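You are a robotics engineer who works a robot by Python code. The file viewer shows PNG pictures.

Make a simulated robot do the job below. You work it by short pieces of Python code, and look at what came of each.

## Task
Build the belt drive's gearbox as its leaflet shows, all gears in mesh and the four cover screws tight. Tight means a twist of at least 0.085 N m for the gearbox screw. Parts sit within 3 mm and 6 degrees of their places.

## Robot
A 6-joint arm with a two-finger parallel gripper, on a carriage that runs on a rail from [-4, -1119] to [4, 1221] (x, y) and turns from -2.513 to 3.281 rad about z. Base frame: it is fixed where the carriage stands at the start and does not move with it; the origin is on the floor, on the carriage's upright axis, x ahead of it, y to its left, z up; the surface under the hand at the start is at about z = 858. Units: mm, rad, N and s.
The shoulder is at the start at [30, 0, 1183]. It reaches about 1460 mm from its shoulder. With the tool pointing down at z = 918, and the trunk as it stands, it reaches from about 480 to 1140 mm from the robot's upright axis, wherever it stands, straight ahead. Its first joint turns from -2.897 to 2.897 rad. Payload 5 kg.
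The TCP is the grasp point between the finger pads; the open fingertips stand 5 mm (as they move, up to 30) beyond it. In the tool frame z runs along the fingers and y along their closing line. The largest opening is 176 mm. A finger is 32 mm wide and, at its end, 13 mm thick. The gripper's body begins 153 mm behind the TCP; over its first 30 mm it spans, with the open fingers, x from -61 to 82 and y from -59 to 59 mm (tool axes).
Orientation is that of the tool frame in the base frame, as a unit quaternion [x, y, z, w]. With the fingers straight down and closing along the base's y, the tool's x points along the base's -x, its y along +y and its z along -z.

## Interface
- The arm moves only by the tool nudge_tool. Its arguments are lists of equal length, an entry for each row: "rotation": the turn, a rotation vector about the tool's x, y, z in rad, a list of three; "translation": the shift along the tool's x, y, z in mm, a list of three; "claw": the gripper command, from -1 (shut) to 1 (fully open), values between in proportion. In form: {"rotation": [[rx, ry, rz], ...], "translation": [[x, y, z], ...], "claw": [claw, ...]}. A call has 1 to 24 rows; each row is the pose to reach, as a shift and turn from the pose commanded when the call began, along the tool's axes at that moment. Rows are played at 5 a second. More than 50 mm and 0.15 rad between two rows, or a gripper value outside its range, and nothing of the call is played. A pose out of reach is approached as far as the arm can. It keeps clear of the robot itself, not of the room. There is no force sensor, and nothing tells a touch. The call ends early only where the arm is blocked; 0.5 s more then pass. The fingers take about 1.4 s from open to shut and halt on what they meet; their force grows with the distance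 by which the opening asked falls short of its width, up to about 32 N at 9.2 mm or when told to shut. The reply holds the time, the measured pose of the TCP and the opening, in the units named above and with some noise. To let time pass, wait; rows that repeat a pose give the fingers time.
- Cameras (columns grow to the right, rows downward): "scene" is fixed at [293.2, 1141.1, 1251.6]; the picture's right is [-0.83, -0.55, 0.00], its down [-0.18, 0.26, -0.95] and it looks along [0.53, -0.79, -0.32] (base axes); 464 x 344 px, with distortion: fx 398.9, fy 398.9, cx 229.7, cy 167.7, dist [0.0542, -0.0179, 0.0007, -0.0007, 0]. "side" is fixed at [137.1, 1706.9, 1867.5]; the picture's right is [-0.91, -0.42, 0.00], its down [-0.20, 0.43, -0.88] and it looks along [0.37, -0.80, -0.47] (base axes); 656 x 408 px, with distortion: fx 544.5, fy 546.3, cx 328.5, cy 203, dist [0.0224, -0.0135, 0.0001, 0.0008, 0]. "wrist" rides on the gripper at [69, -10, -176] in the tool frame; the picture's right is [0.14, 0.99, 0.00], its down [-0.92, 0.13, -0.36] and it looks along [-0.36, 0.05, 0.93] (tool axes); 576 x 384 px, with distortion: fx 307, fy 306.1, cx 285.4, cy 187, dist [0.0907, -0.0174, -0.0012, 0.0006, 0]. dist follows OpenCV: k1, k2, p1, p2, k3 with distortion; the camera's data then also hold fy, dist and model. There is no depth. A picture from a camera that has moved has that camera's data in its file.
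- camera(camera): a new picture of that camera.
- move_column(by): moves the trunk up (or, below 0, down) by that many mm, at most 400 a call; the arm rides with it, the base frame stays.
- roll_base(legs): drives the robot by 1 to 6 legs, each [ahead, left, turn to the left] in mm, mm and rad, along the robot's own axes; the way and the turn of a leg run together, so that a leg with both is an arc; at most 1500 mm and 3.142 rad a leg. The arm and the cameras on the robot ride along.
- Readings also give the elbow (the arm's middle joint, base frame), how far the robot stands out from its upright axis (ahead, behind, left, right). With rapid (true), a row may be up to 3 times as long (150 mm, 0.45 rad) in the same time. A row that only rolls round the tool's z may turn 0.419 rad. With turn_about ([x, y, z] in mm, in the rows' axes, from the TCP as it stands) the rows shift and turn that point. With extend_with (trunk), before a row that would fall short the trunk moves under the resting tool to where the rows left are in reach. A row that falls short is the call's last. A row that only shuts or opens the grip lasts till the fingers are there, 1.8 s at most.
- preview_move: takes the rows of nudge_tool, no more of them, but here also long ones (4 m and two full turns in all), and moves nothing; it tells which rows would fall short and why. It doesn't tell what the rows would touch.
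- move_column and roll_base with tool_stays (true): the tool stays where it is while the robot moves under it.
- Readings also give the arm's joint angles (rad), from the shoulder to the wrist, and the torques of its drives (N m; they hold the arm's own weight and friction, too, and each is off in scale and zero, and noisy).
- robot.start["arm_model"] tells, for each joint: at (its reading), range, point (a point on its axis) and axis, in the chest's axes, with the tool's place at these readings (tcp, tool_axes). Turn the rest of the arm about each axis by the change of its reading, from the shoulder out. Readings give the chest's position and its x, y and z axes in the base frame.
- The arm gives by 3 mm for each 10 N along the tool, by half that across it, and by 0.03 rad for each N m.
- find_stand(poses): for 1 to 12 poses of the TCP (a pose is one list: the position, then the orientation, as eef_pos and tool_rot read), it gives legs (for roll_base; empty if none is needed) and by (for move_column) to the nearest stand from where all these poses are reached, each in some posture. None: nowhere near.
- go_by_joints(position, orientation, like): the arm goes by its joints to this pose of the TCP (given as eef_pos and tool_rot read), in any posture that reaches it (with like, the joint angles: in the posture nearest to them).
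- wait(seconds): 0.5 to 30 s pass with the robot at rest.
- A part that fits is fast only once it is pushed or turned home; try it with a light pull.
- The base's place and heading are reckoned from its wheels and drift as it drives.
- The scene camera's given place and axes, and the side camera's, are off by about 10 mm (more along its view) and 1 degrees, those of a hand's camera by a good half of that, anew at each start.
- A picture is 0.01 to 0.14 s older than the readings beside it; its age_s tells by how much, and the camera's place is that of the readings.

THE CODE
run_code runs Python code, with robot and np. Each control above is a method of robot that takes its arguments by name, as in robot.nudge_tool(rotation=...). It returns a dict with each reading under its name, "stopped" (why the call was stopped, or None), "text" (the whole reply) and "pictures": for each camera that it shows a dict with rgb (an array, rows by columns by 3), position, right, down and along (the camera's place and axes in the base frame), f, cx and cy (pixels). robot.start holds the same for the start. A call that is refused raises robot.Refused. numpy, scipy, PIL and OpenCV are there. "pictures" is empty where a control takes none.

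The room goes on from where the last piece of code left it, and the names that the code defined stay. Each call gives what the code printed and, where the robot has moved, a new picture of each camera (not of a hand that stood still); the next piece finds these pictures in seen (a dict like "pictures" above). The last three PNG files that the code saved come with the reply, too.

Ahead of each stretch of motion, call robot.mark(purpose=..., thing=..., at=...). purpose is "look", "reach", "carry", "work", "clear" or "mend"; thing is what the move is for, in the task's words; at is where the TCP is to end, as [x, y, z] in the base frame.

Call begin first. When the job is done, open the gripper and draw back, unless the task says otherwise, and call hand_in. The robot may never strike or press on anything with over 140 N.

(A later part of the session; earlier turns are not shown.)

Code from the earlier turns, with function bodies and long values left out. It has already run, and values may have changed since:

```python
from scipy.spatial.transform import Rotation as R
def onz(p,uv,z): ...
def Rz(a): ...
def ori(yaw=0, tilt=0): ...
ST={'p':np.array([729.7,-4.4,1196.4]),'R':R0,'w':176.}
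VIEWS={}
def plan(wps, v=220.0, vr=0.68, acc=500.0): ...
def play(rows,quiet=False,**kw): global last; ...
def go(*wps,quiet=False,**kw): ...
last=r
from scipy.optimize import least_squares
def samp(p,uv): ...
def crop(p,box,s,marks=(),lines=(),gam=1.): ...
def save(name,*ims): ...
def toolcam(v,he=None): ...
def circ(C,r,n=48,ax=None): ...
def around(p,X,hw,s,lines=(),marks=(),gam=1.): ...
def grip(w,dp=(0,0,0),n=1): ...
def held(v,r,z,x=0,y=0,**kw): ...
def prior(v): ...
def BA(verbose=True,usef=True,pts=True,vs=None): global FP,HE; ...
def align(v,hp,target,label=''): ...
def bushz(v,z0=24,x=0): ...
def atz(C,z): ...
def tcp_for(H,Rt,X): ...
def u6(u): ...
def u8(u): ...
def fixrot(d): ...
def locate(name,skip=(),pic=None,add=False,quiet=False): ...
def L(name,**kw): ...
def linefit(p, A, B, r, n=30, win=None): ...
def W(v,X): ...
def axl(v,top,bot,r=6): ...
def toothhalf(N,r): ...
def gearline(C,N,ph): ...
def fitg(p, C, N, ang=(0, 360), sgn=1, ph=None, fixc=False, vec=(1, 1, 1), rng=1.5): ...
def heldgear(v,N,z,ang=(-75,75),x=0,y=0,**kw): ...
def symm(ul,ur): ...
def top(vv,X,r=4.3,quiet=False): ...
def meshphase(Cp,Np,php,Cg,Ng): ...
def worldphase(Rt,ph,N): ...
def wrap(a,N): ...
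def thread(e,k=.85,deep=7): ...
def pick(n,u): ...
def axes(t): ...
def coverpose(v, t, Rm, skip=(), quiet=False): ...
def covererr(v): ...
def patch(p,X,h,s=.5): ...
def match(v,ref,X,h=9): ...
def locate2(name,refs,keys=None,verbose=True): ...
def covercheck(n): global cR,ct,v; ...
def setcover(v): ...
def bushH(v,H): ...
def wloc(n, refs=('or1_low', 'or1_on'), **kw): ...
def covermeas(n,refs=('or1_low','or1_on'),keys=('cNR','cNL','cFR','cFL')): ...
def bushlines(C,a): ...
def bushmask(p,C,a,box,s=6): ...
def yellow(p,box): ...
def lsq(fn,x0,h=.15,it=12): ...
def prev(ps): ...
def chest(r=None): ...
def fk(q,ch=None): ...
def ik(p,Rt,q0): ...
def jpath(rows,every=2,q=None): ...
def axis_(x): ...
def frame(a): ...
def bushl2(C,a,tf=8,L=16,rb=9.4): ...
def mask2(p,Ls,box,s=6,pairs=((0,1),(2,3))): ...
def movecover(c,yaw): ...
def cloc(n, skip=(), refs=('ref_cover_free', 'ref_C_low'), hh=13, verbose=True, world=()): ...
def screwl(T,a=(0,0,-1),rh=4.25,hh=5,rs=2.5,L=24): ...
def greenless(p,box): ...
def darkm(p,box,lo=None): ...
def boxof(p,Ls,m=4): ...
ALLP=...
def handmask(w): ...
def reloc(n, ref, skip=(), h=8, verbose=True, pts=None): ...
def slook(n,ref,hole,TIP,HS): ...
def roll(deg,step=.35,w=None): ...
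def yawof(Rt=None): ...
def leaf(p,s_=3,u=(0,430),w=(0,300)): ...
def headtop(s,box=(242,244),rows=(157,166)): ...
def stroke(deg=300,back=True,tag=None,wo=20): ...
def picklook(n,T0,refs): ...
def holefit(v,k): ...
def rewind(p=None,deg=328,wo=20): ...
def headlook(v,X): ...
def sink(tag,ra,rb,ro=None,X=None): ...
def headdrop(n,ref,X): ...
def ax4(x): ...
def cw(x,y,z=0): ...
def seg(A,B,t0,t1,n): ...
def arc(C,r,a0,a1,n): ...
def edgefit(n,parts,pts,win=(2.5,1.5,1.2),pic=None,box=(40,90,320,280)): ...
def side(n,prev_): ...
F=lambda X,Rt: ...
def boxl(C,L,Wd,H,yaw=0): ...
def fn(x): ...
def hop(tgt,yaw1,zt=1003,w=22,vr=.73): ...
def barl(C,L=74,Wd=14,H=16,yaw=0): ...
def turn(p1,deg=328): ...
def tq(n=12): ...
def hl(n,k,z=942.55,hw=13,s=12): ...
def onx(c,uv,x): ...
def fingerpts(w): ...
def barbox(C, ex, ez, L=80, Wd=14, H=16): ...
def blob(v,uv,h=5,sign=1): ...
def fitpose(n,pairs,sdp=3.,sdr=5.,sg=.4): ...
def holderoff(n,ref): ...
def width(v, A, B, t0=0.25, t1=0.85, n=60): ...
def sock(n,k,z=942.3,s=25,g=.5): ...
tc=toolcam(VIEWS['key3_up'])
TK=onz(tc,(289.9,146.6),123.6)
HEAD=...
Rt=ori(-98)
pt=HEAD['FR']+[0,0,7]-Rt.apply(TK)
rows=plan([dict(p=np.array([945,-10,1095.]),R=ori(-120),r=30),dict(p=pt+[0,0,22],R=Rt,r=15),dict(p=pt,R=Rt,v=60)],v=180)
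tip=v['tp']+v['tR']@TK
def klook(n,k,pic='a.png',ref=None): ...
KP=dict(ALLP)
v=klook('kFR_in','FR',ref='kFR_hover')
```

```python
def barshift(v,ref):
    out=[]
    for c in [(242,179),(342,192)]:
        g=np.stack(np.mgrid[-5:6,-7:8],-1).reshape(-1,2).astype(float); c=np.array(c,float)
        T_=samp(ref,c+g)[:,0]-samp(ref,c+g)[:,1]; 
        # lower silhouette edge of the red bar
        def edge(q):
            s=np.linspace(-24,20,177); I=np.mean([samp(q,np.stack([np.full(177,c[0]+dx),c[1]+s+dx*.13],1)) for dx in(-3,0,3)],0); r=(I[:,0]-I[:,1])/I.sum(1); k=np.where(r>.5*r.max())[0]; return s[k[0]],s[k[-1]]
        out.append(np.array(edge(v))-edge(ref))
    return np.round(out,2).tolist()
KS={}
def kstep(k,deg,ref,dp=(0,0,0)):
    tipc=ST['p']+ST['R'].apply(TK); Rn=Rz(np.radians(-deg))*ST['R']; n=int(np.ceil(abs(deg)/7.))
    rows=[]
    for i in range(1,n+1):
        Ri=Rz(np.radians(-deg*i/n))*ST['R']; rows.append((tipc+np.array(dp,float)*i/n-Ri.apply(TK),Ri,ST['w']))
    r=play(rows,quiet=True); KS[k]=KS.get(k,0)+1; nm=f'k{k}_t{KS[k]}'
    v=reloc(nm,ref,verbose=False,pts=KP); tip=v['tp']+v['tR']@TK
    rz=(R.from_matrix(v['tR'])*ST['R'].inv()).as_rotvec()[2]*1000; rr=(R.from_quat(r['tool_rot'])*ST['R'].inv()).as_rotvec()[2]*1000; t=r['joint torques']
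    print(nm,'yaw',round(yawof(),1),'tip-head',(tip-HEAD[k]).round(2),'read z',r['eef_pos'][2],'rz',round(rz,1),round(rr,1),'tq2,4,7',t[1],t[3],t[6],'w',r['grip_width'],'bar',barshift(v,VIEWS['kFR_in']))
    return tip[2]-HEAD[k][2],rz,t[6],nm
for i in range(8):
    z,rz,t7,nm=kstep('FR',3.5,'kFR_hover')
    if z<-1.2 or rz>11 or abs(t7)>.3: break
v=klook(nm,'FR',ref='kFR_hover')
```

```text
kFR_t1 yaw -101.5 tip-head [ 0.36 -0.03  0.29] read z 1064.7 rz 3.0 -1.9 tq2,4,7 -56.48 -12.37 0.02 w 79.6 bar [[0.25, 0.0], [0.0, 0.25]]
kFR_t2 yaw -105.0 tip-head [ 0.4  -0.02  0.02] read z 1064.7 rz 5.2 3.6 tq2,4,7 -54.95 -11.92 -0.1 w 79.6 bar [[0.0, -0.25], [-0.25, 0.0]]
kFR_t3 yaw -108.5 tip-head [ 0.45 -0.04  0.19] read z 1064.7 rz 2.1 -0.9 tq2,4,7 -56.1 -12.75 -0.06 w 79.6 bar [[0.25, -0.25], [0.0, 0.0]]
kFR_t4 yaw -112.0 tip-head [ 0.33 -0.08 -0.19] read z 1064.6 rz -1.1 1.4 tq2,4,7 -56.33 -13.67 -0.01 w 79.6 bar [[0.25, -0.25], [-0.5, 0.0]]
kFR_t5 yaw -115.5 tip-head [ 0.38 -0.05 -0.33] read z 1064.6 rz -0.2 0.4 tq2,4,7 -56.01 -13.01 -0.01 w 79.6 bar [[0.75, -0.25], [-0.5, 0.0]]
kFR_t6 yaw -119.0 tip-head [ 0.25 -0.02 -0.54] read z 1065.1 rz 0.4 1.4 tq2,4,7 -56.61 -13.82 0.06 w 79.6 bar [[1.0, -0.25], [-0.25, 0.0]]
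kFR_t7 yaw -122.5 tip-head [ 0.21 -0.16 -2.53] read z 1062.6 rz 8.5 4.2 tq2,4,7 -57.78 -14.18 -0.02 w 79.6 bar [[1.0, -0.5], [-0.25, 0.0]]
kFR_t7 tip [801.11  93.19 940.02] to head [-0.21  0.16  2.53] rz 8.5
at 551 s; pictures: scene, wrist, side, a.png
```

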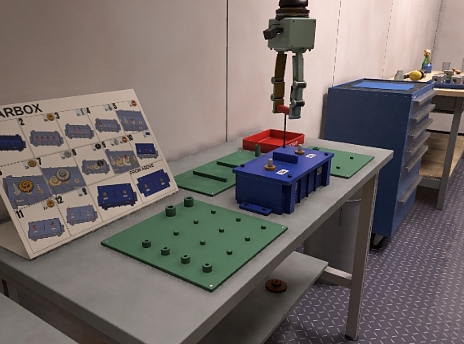

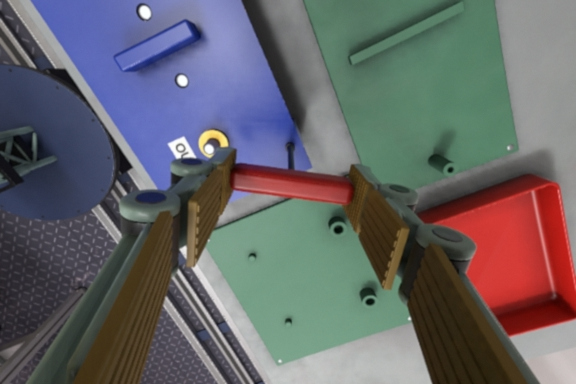

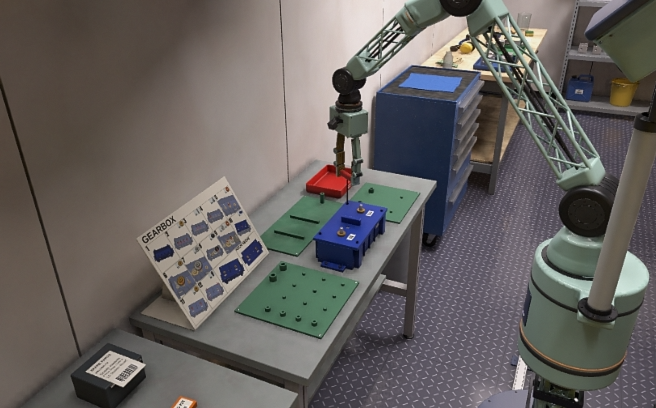

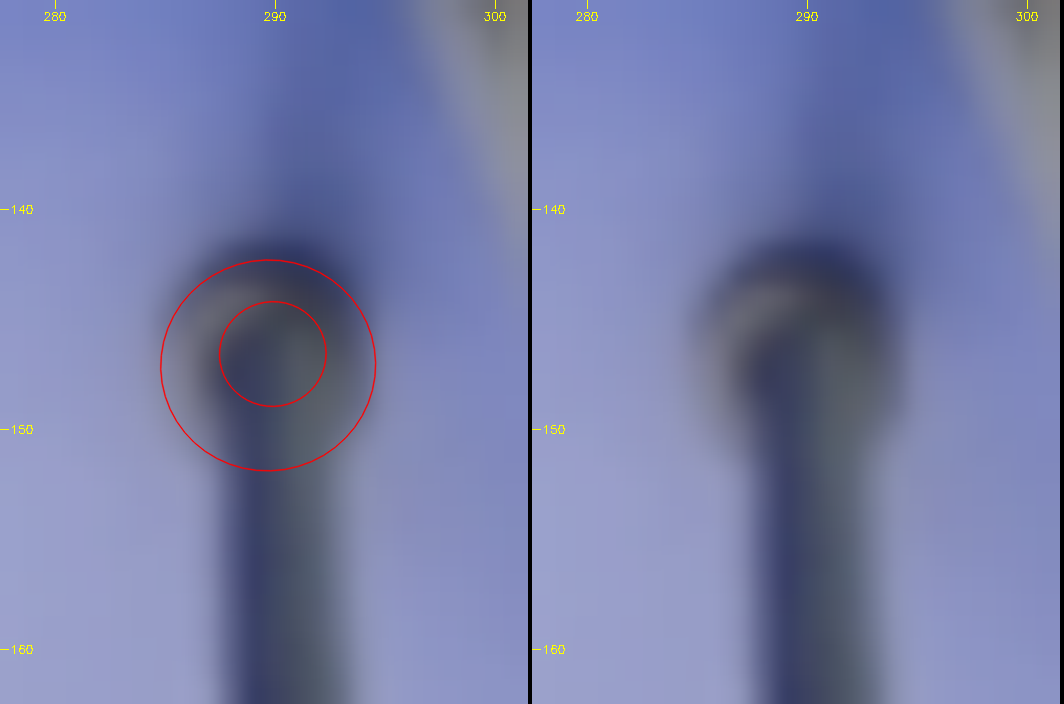

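```python
robot.mark(purpose="work",thing="far right cover screw, tighten",at=[800,94.5,1061])
for i in range(8):
    z,rz,t7,nm=kstep('FR',3,'kFR_hover',dp=(0,0,-1.5) if i==0 else (0,0,0))
    if rz>15 or abs(t7)>.3: break
v=klook(nm,'FR',ref='kFR_hover')
```

```text
kFR_t8 yaw -125.5 tip-head [ 0.22 -0.06 -2.93] read z 1062.6 rz 7.0 2.9 tq2,4,7 -56.0 -13.0 0.03 w 79.6 bar [[1.75, -0.5], [-0.25, 0.0]]
kFR_t9 yaw -128.5 tip-head [ 0.22 -0.07 -3.1 ] read z 1062.6 rz 6.1 3.4 tq2,4,7 -55.92 -13.51 0.0 w 79.6 bar [[1.25, -0.25], [-0.25, 0.25]]
kFR_t10 yaw -131.5 tip-head [ 0.33 -0.13 -3.2 ] read z 1062.6 rz 6.3 3.0 tq2,4,7 -55.85 -13.22 0.01 w 79.6 bar [[2.0, -0.25], [-0.5, 0.25]]
kFR_t11 yaw -134.5 tip-head [ 0.17 -0.17 -3.21] read z 1062.6 rz 15.3 7.0 tq2,4,7 -55.13 -13.06 -0.01 w 79.6 bar [[2.0, -0.25], [0.0, 0.25]]
kFR_t11 tip [801.07  93.18 939.34] to head [-0.17  0.17  3.21] rz 15.3
at 553 s; pictures: scene, wrist, side, a.png
```

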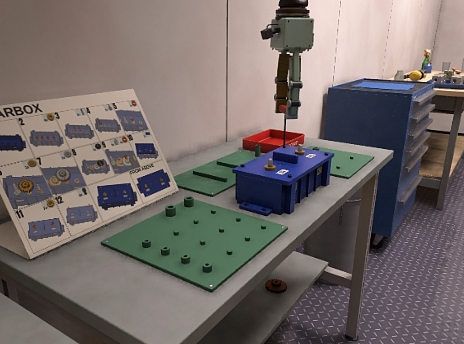

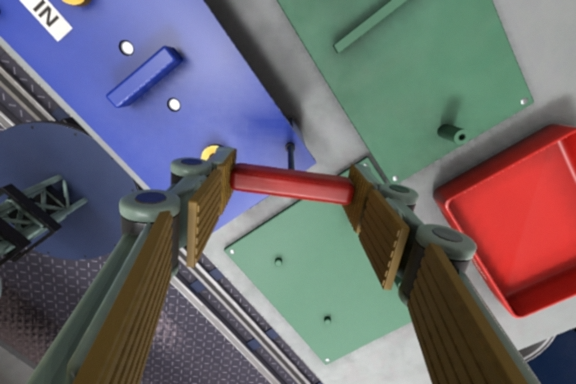

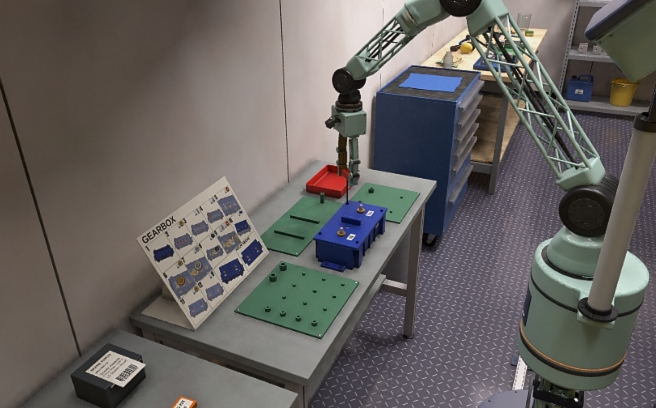

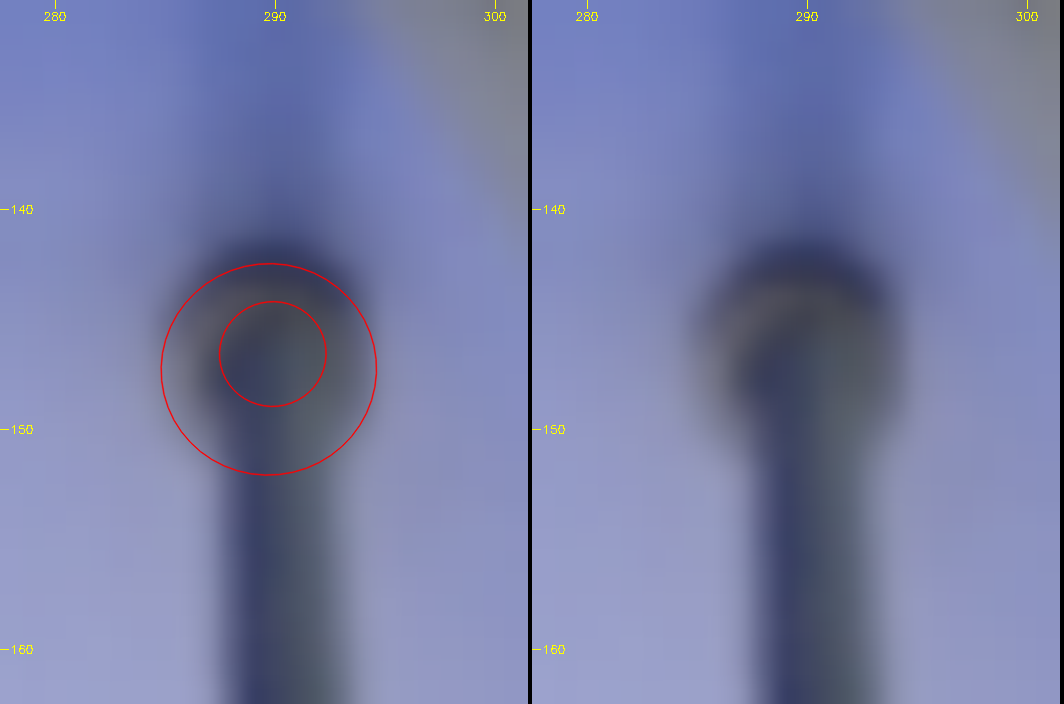

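```python
for i in range(8):
    z,rz,t7,nm=kstep('FR',3,'kFR_t11')
    if rz>28 or abs(t7)>.25: break
v=klook(nm,'FR',ref='kFR_t11')
```

```text
kFR_t12 yaw -137.5 tip-head [ 0.06 -0.2  -3.15] read z 1062.6 rz 10.5 10.0 tq2,4,7 -57.0 -13.44 0.13 w 79.6 bar [[1.0, -0.25], [-0.25, 0.25]]
kFR_t13 yaw -140.5 tip-head [-0.16 -0.3  -3.75] read z 1062.6 rz 6.4 8.5 tq2,4,7 -56.43 -12.03 0.21 w 79.6 bar [[2.0, -0.25], [0.0, 0.25]]
kFR_t14 yaw -143.5 tip-head [ 0.12 -0.29 -3.12] read z 1063.7 rz 8.7 8.4 tq2,4,7 -58.71 -12.93 0.24 w 79.6 bar [[1.25, 0.0], [0.0, 0.25]]
kFR_t15 yaw -146.5 tip-head [-0.   -0.31 -3.13] read z 1063.4 rz 16.4 13.9 tq2,4,7 -58.23 -13.33 0.2 w 79.6 bar [[1.5, -0.25], [-0.25, 0.25]]
kFR_t16 yaw -149.5 tip-head [-0.33 -0.41 -3.37] read z 1062.1 rz 20.0 14.4 tq2,4,7 -55.07 -11.83 0.11 w 79.6 bar [[2.0, 0.0], [0.0, 0.25]]
kFR_t17 yaw -152.5 tip-head [-0.82 -0.12 -4.6 ] read z 1064.5 rz 14.7 17.3 tq2,4,7 -58.15 -12.37 0.37 w 79.6 bar [[1.5, 0.0], [-0.25, 0.25]]
kFR_t17 tip [800.08  93.23 937.95] to head [0.82 0.12 4.6 ] rz 14.7
at 556 s; pictures: scene, wrist, side, a.png
```

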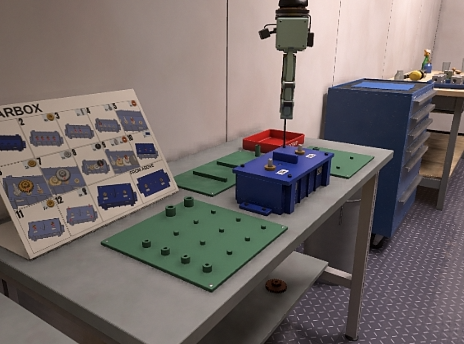

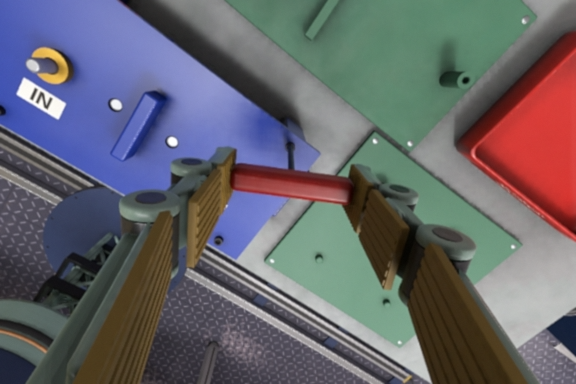

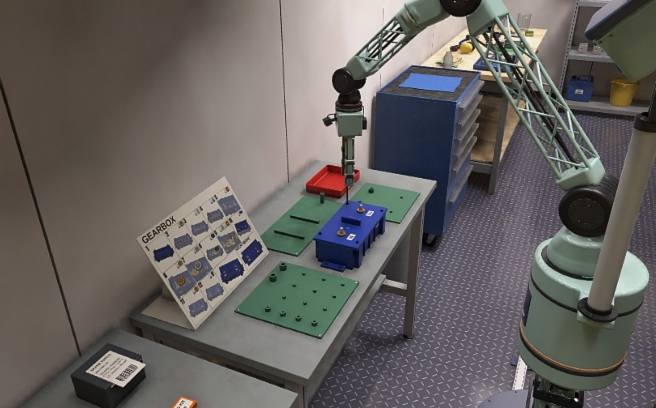

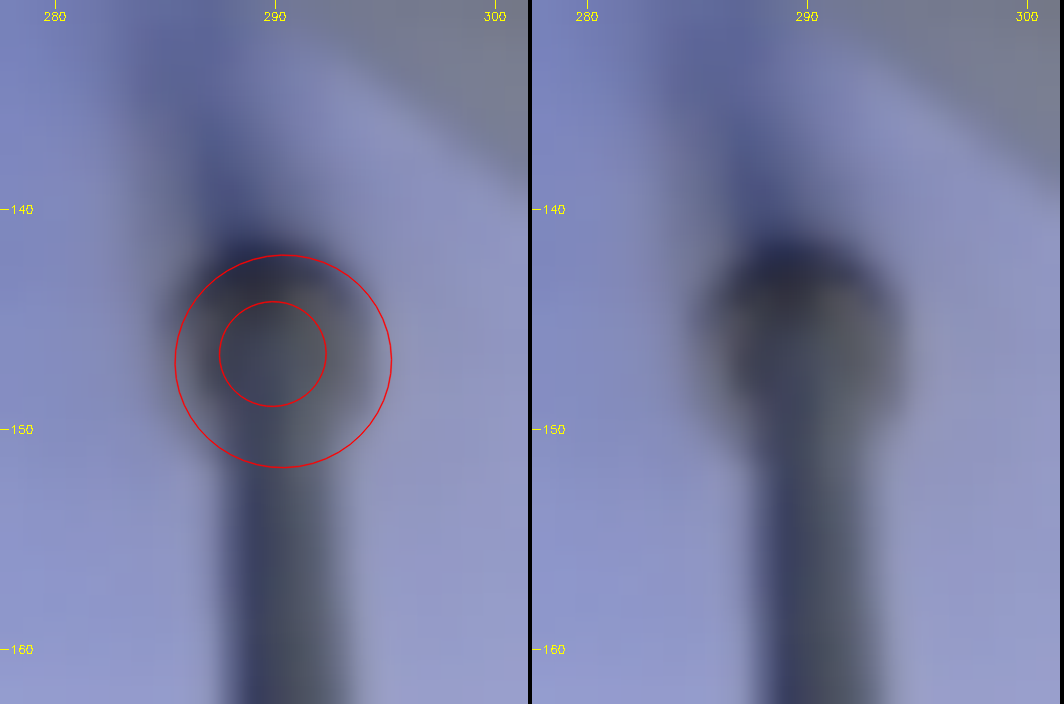

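```python
robot.mark(purpose="clear",thing="hex key out of the far right cover screw",at=[800,94.5,1085])
z,rz,t7,nm=kstep('FR',-7,'kFR_t11',dp=(0,0,1.5))
v=klook(nm,'FR',ref='kFR_t11')
```

```text
kFR_t18 yaw -145.5 tip-head [-0.13 -0.34 -3.34] read z 1064.5 rz -6.3 -5.4 tq2,4,7 -57.05 -14.24 0.0 w 79.6 bar [[1.5, -0.25], [0.0, 0.25]]
kFR_t18 tip [800.77  93.01 939.21] to head [0.13 0.34 3.34] rz -6.3
at 557 s; pictures: scene, wrist, side, a.png
```

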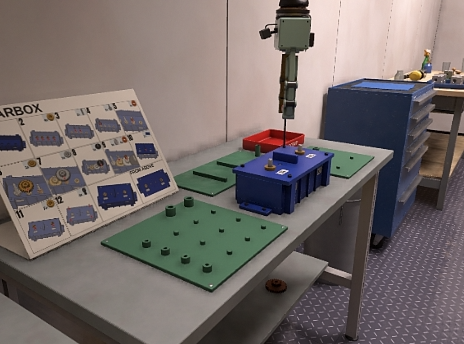

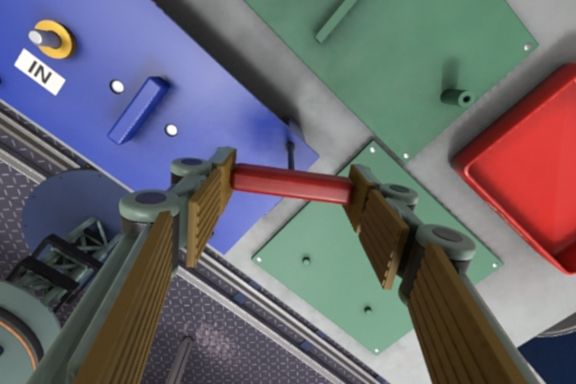

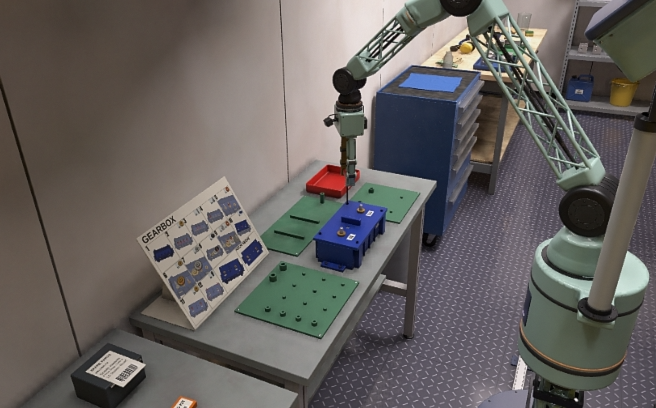

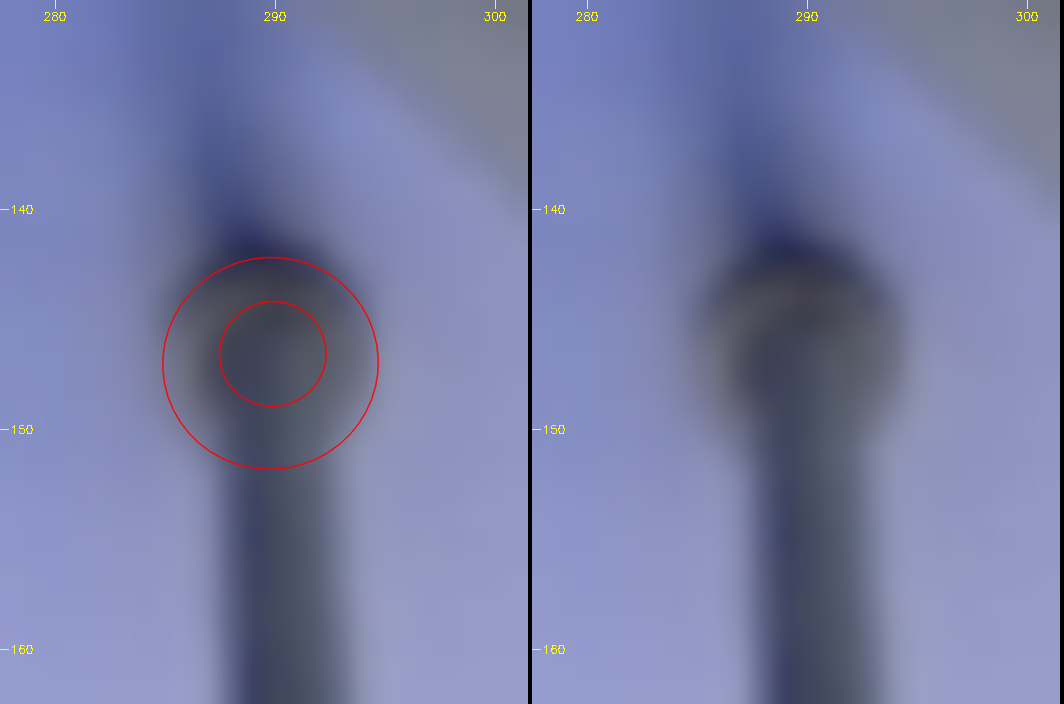

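```python
go(dict(p=ST['p']+[0,0,10],R=ST['R'],v=30))
v=klook('kFR_out','FR',ref='kFR_t11',pic='b.png'); print(barshift(v,VIEWS['kFR_in']))
ok=last['grip_width']>78 and abs(last['eef_pos'][2]-ST['p'][2])<3 and np.abs(np.array(barshift(v,VIEWS['kFR_in']))[:,1]).max()<1
print(ok)
def kgo(k,yaw,zt=14,h=5.5,v=170):
    Rt=ori(yaw); pt=HEAD[k]+[0,0,h]-Rt.apply(TK); z=HEAD[k][2]+zt+TK[2]; y0=yawof()
    return plan([dict(p=np.r_[ST['p'][:2],z],R=ori(y0+(yaw-y0)*.05),r=8),dict(p=np.r_[pt[:2],z],R=Rt,r=8),dict(p=pt,R=Rt,v=40)],v=v)
if ok:
    robot.mark(purpose="carry",thing="hex key, to the near right cover screw",at=[670,95,1071])
    play(kgo('NR',-113,zt=18))
    v=klook('kNR_hover','NR')
```

```text
t 557.4 pos [800.5, 95.1, 1072.9] err [-0.15  0.34  1.55] mrad [ 2.  1. -3.] w 79.6 tq [1.55, -61.82, 2.38, -16.26, 0.32, 0.19, 0.02] 
kFR_out tip [800.39  93.99 947.89] to head [ 0.51 -0.64 -5.34] rz -4.9
[[1.5, 0.0], [-0.25, 0.25]]
True
t 559.5 pos [669.2, 94.5, 1071.0] err [-0.4  -0.56 -0.65] mrad [-1.  4. -4.] w 79.6 tq [1.37, -50.19, 2.56, -13.74, 0.24, 0.22, 0.07] 
kNR_hover tip [670.28  94.8  946.95] to head [-0.18 -0.8  -4.4 ] rz -3.3
at 559 s; pictures: scene, wrist, side, b.png, a.png
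```

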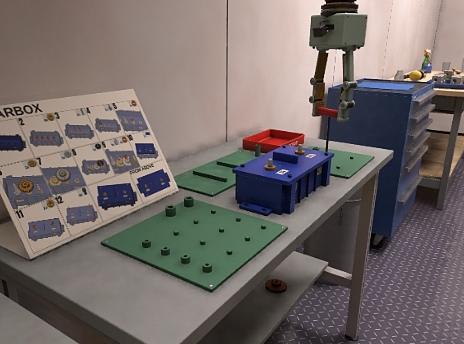

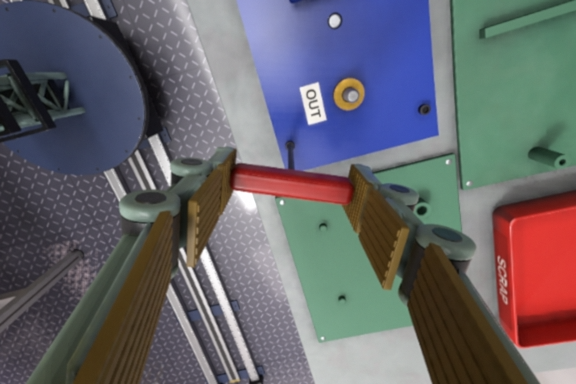

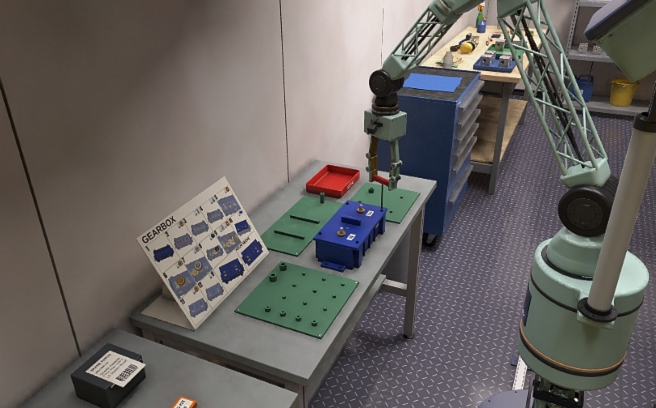

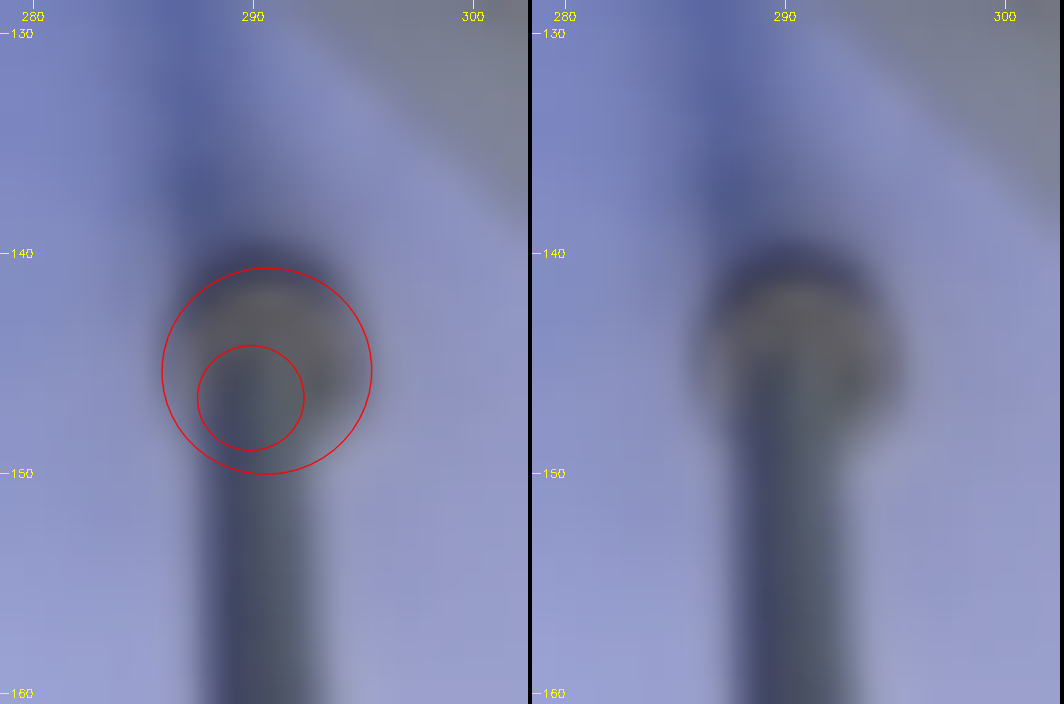

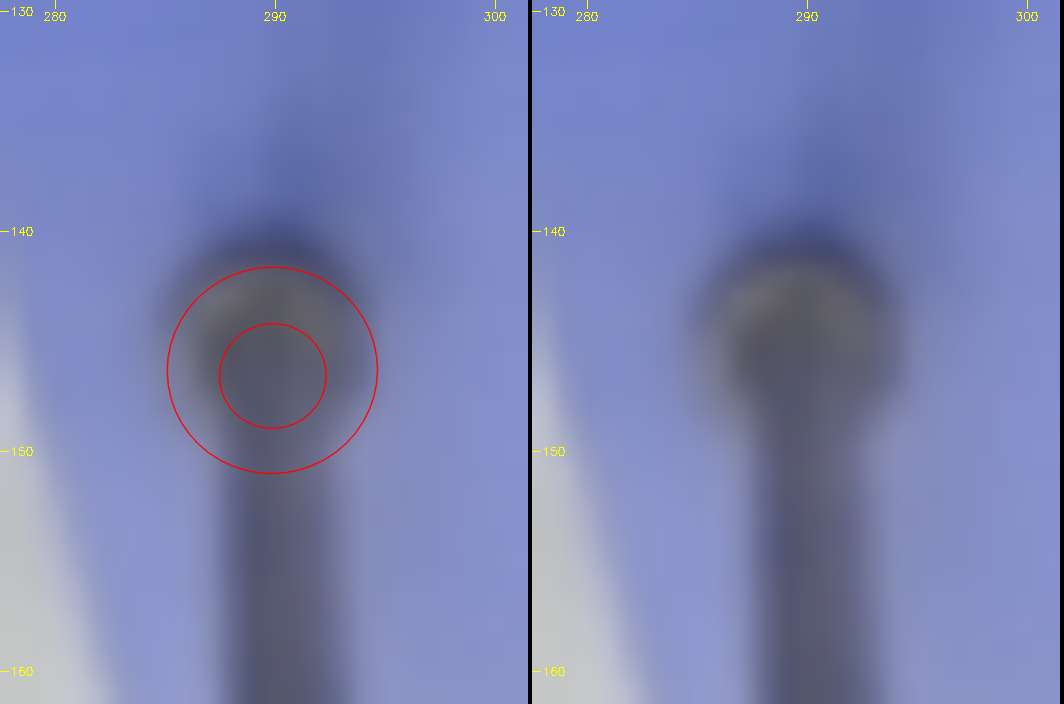

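```python
def headuv(v,guess):
    # centre of the head's top from its dark outline (left, right and camera-side edges)
    g=np.array(guess,float)
    for it in range(3):
        E=[]
        for a in np.radians(np.linspace(-105,105,29)):
            d=np.array([np.sin(a),-np.cos(a)]); s=np.linspace(3.2,7.6,45); I=samp(v,g+[0,-.6]+s[:,None]*d)[:,2]; gr=np.gradient(I); j=np.argmax(gr); E.append(g+[0,-.6]+s[j]*d)
        E=np.array(E); r=least_squares(lambda c:np.linalg.norm(E-c,axis=1)-5.05,g-[0,1],loss='soft_l1',f_scale=.2); g=r.x+[0,.9]
    return g
for n in ['kFR_hover','kFR_low','kFR_in','kFR_t7','kFR_t11','kFR_t18','kFR_out','kNR_hover']: print(n,headuv(VIEWS[n],(289.8,146)).round(2))
v=VIEWS['kNR_hover']; HEAD['NR']=onz(v,(289.6,145.6),942.55); print(HEAD['NR'])
robot.mark(purpose="work",thing="hex key into the near right cover screw",at=[669.5,95,1062])
go(dict(p=ST['p']+[0,0,-9.6],R=ST['R'],v=15))
v=klook('kNR_in','NR',ref='kNR_hover'); print(headuv(v,(289.8,146.5)))
```

```text
kFR_hover [289.05 144.98]
kFR_low [289.64 146.88]
kFR_in [289.49 146.96]
kFR_t7 [289.59 147.39]
kFR_t11 [289.67 147.44]
kFR_t18 [289.58 147.26]
kFR_out [290.53 145.66]
kNR_hover [289.55 146.  ]
[670.03  94.83 942.55]
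t 560.6 pos [670.3, 95.2, 1067.8] err [0.7  0.14 5.75] mrad [-2.  3. -4.] w 79.6 tq [3.12, -42.74, 2.67, -9.15, 0.39, -0.08, -0.05] 
kNR_in tip [671.14  95.39 943.34] to head [-1.1  -0.56 -0.79] rz -4.2
[288.93 147.54]
at 561 s; pictures: scene, wrist, side, a.png
```

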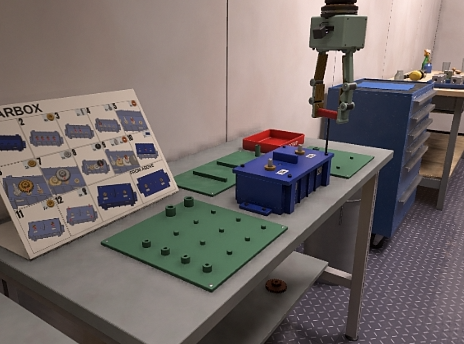

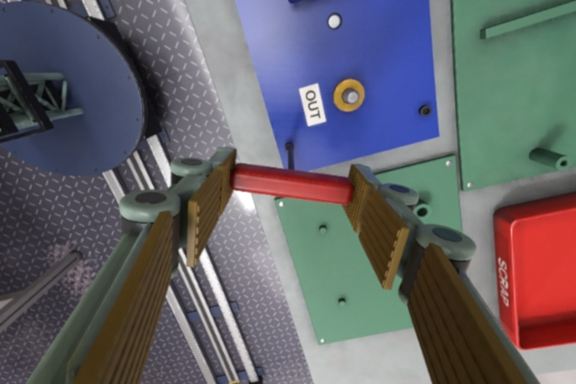

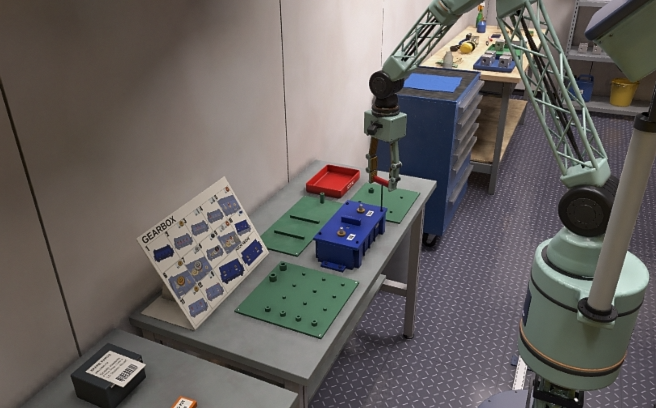

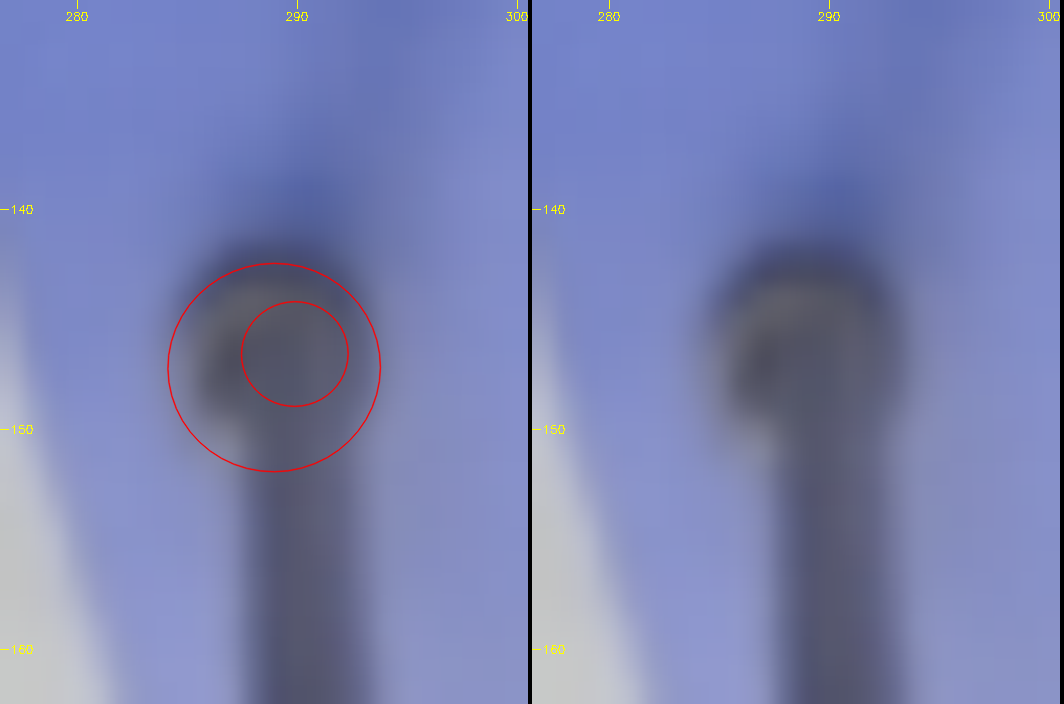

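```python
p=ST['p']
play([(p+[-.3,-.15,2.6],ST['R'],62),(p+[-1.2,-.6,2.6],ST['R'],62),(p+[-1.2,-.6,1.8],ST['R'],62)])
v=klook('kNR_in2','NR',ref='kNR_hover'); print(headuv(v,(289.8,146.5)))
```

```text
t 561.4 pos [668.7, 95.3, 1067.4] err [0.3  0.84 3.55] mrad [ 1. -4. -4.] w 79.6 tq [1.59, -45.76, 2.43, -9.9, 0.14, 0.77, -0.1] 
kNR_in2 tip [671.07  95.3  943.41] to head [-1.04 -0.47 -0.86] rz -3.1
[288.86 147.46]
at 561 s; pictures: scene, wrist, side, a.png
```

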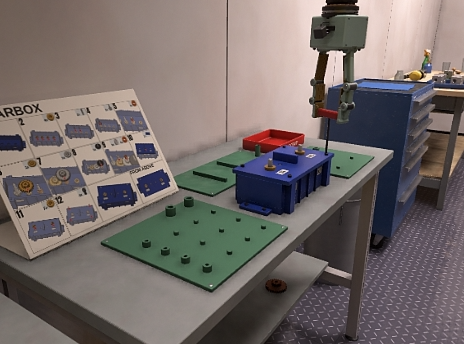

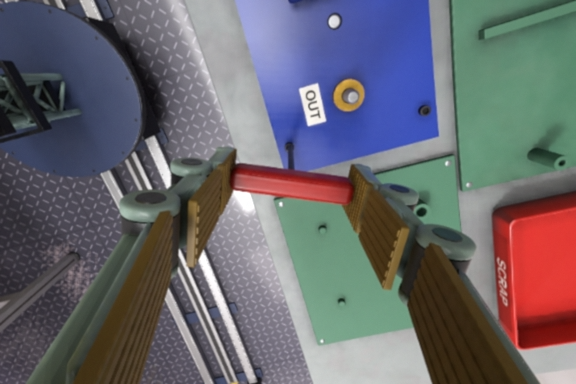

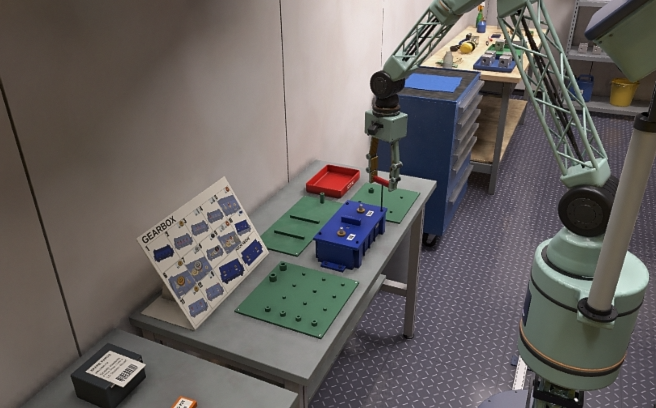

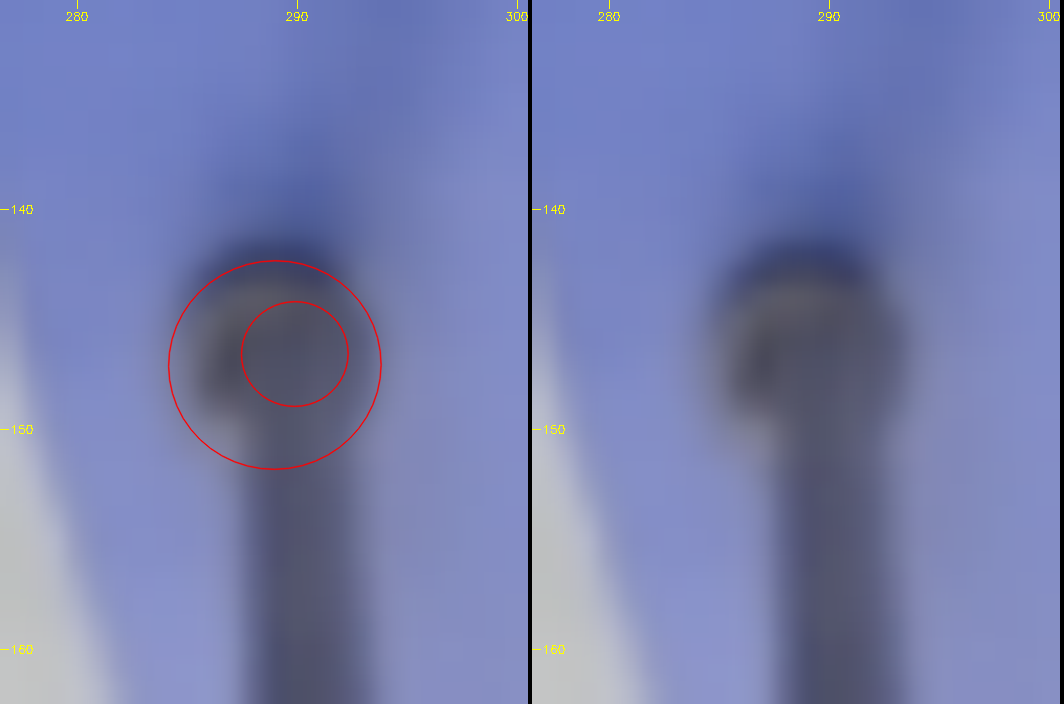

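```python
z,rz,t7,nm=kstep('NR',4,'kNR_hover',dp=(0.1,-.2,2.6))
v=klook(nm,'NR',ref='kNR_hover'); print(headuv(v,(289.8,146.5)))
```

```text
kNR_t1 yaw -117.0 tip-head [ 0.53 -0.44  1.13] read z 1067.4 rz 5.5 4.3 tq2,4,7 -51.14 -14.01 -0.03 w 79.6 bar [[2.0, -0.75], [-1.75, 0.0]]
kNR_t1 tip [670.56  94.39 943.68] to head [-0.53  0.44 -1.13] rz 5.5
[289.07 146.56]
at 562 s; pictures: scene, wrist, side, a.png
```

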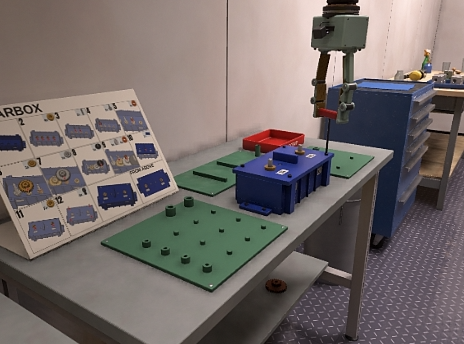

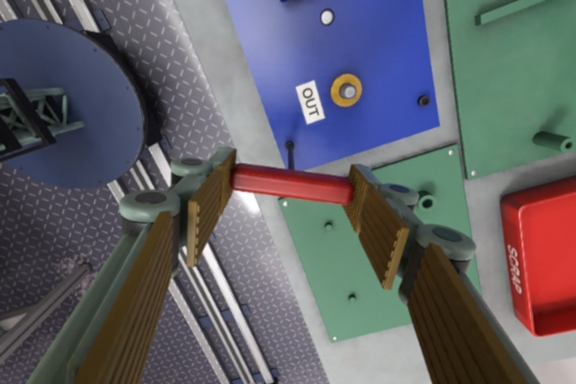

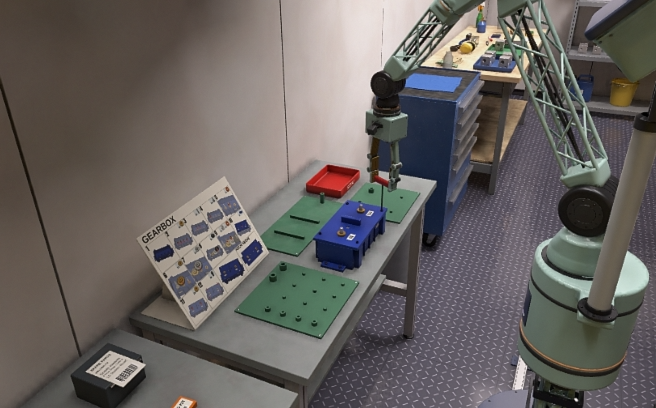

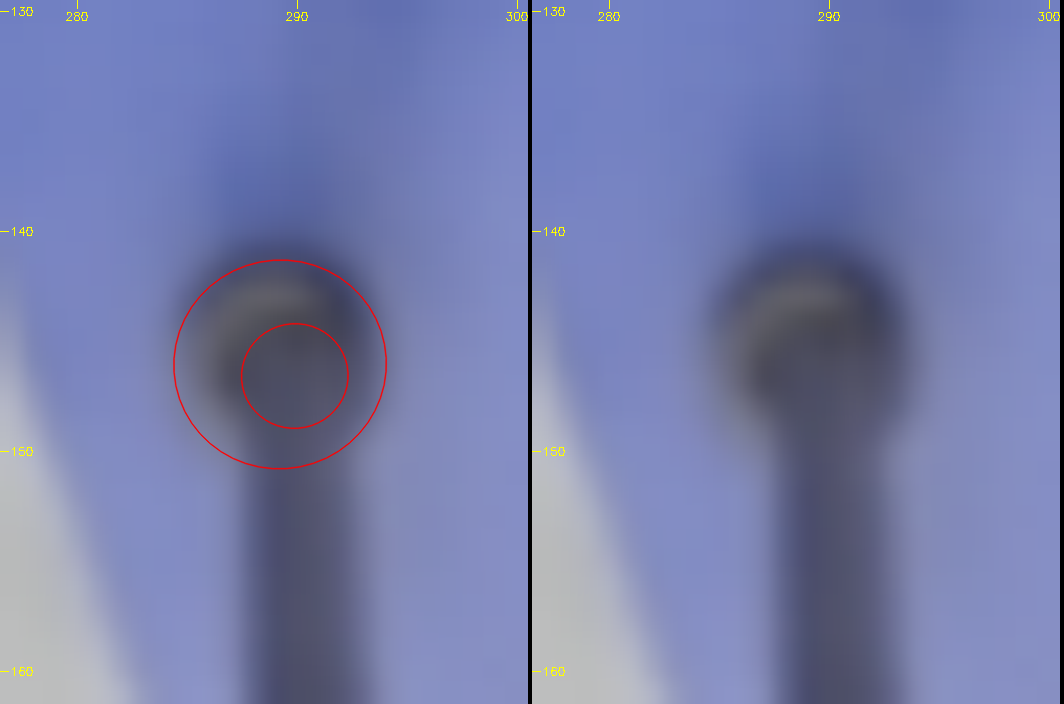

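```python
p=ST['p']
play([(p+[-.6,.2,-.3],ST['R'],62),(p+[-.6,.2,-1.8],ST['R'],62),(p+[-.6,.2,-3.4],ST['R'],62)])
v=klook('kNR_in3','NR',ref='kNR_hover'); print(headuv(v,(289.8,146.5)))
```

```text
t 562.7 pos [667.6, 93.9, 1065.8] err [-0.37 -0.59  2.75] mrad [-0. -7.  6.] w 79.6 tq [3.25, -46.84, 2.13, -10.78, 0.0, 0.48, 0.06] 
kNR_in3 tip [670.11  94.45 942.56] to head [-0.08  0.37 -0.01] rz 5.2
[289.55 146.63]
at 563 s; pictures: scene, wrist, side, a.png
```

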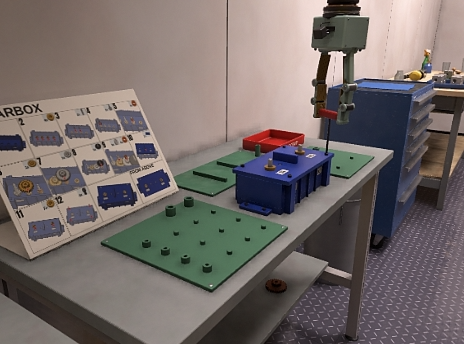

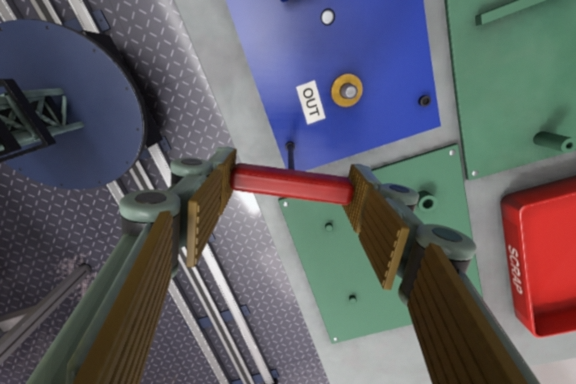

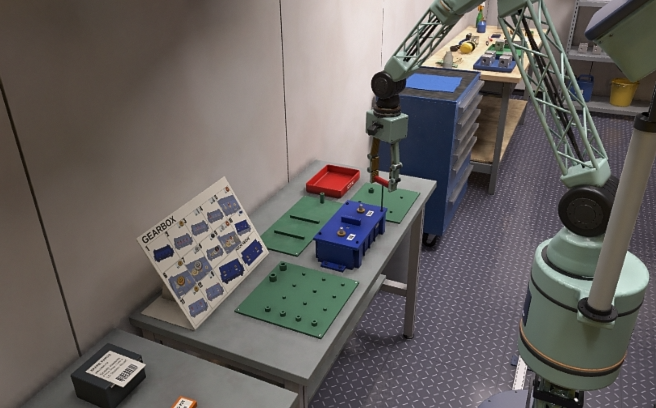

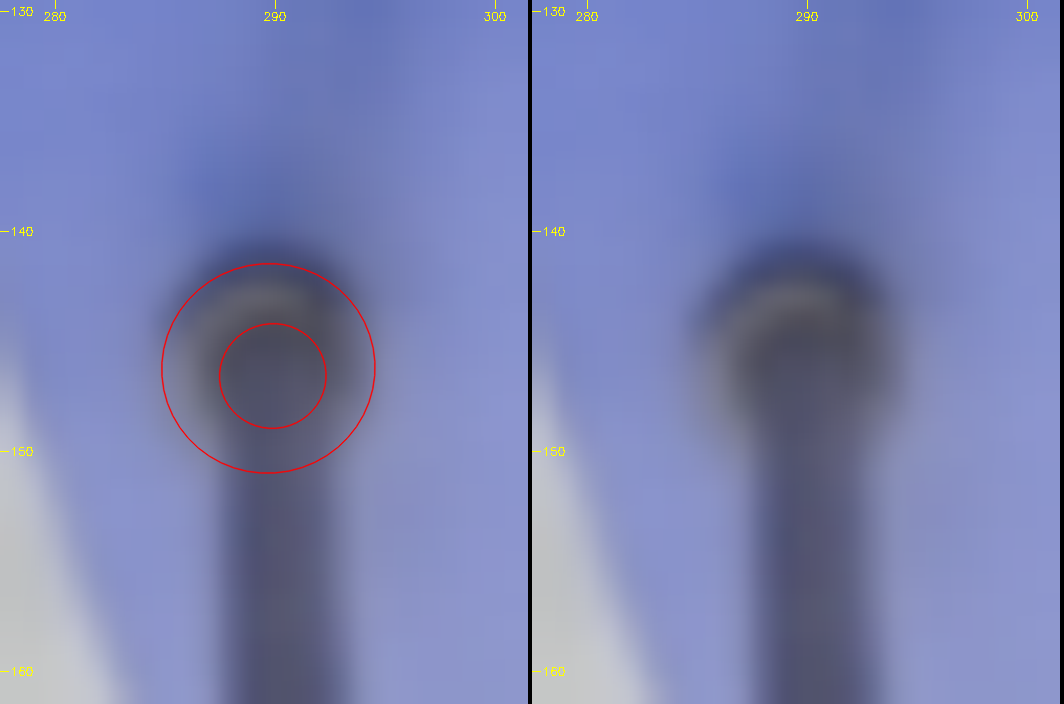

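```python
def kfind(k,ref,z0,n=13):
    for i in range(n):
        z,rz,t7,nm=kstep(k,5,ref,dp=(0,0,-.7) if i==0 else (0,0,0)); ref=nm
        if z<z0-1.3 or abs(t7)>.25: return True,nm
    return False,nm
def ktight(k,ref,first=11,n=6):
    T=[]; z,rz,t7,nm=kstep(k,first,ref,dp=(0,0,-1.)); T.append(t7)
    for i in range(n):
        if t7>.33 or (len(T)>2 and min(T[-3:])>.15): break
        z,rz,t7,nm=kstep(k,3.5,nm); T.append(t7)
    return nm
robot.mark(purpose="work",thing="near right cover screw, tighten",at=[669,94.5,1062])
ok,nm=kfind('NR','kNR_in3',0.)
if ok: nm=ktight('NR',nm)
v=VIEWS[nm]; print(headuv(v,(289.8,146.5))); save('a.png',crop(v,(278,132,302,162),22,gam=.6))
```

```text
kNR_t2 yaw -122.0 tip-head [ 0.1  -0.34 -0.22] read z 1066.1 rz 1.7 2.7 tq2,4,7 -49.36 -11.53 0.0 w 79.6 bar [[2.25, -0.25], [-1.75, 0.0]]
kNR_t3 yaw -127.0 tip-head [-0.05 -0.53 -1.07] read z 1065.1 rz 3.4 4.1 tq2,4,7 -51.46 -10.63 -0.16 w 79.6 bar [[2.0, -0.25], [-1.5, 0.25]]
kNR_t4 yaw -132.0 tip-head [-0.06 -0.71 -2.01] read z 1061.8 rz -2.0 0.9 tq2,4,7 -50.16 -14.21 0.15 w 79.6 bar [[2.25, 0.0], [-1.25, 0.25]]
kNR_t5 yaw -143.0 tip-head [-0.01 -0.64 -2.21] read z 1061.8 rz 10.1 6.0 tq2,4,7 -49.17 -11.49 0.23 w 79.6 bar [[2.0, 0.25], [-1.5, 0.25]]
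kNR_t6 yaw -146.5 tip-head [ 0.05 -0.68 -2.69] read z 1061.8 rz 17.8 16.4 tq2,4,7 -46.9 -11.11 0.4 w 79.6 bar [[2.0, 0.25], [-1.5, 0.25]]
[289.64 146.77]
at 566 s; pictures: scene, wrist, side, a.png
```

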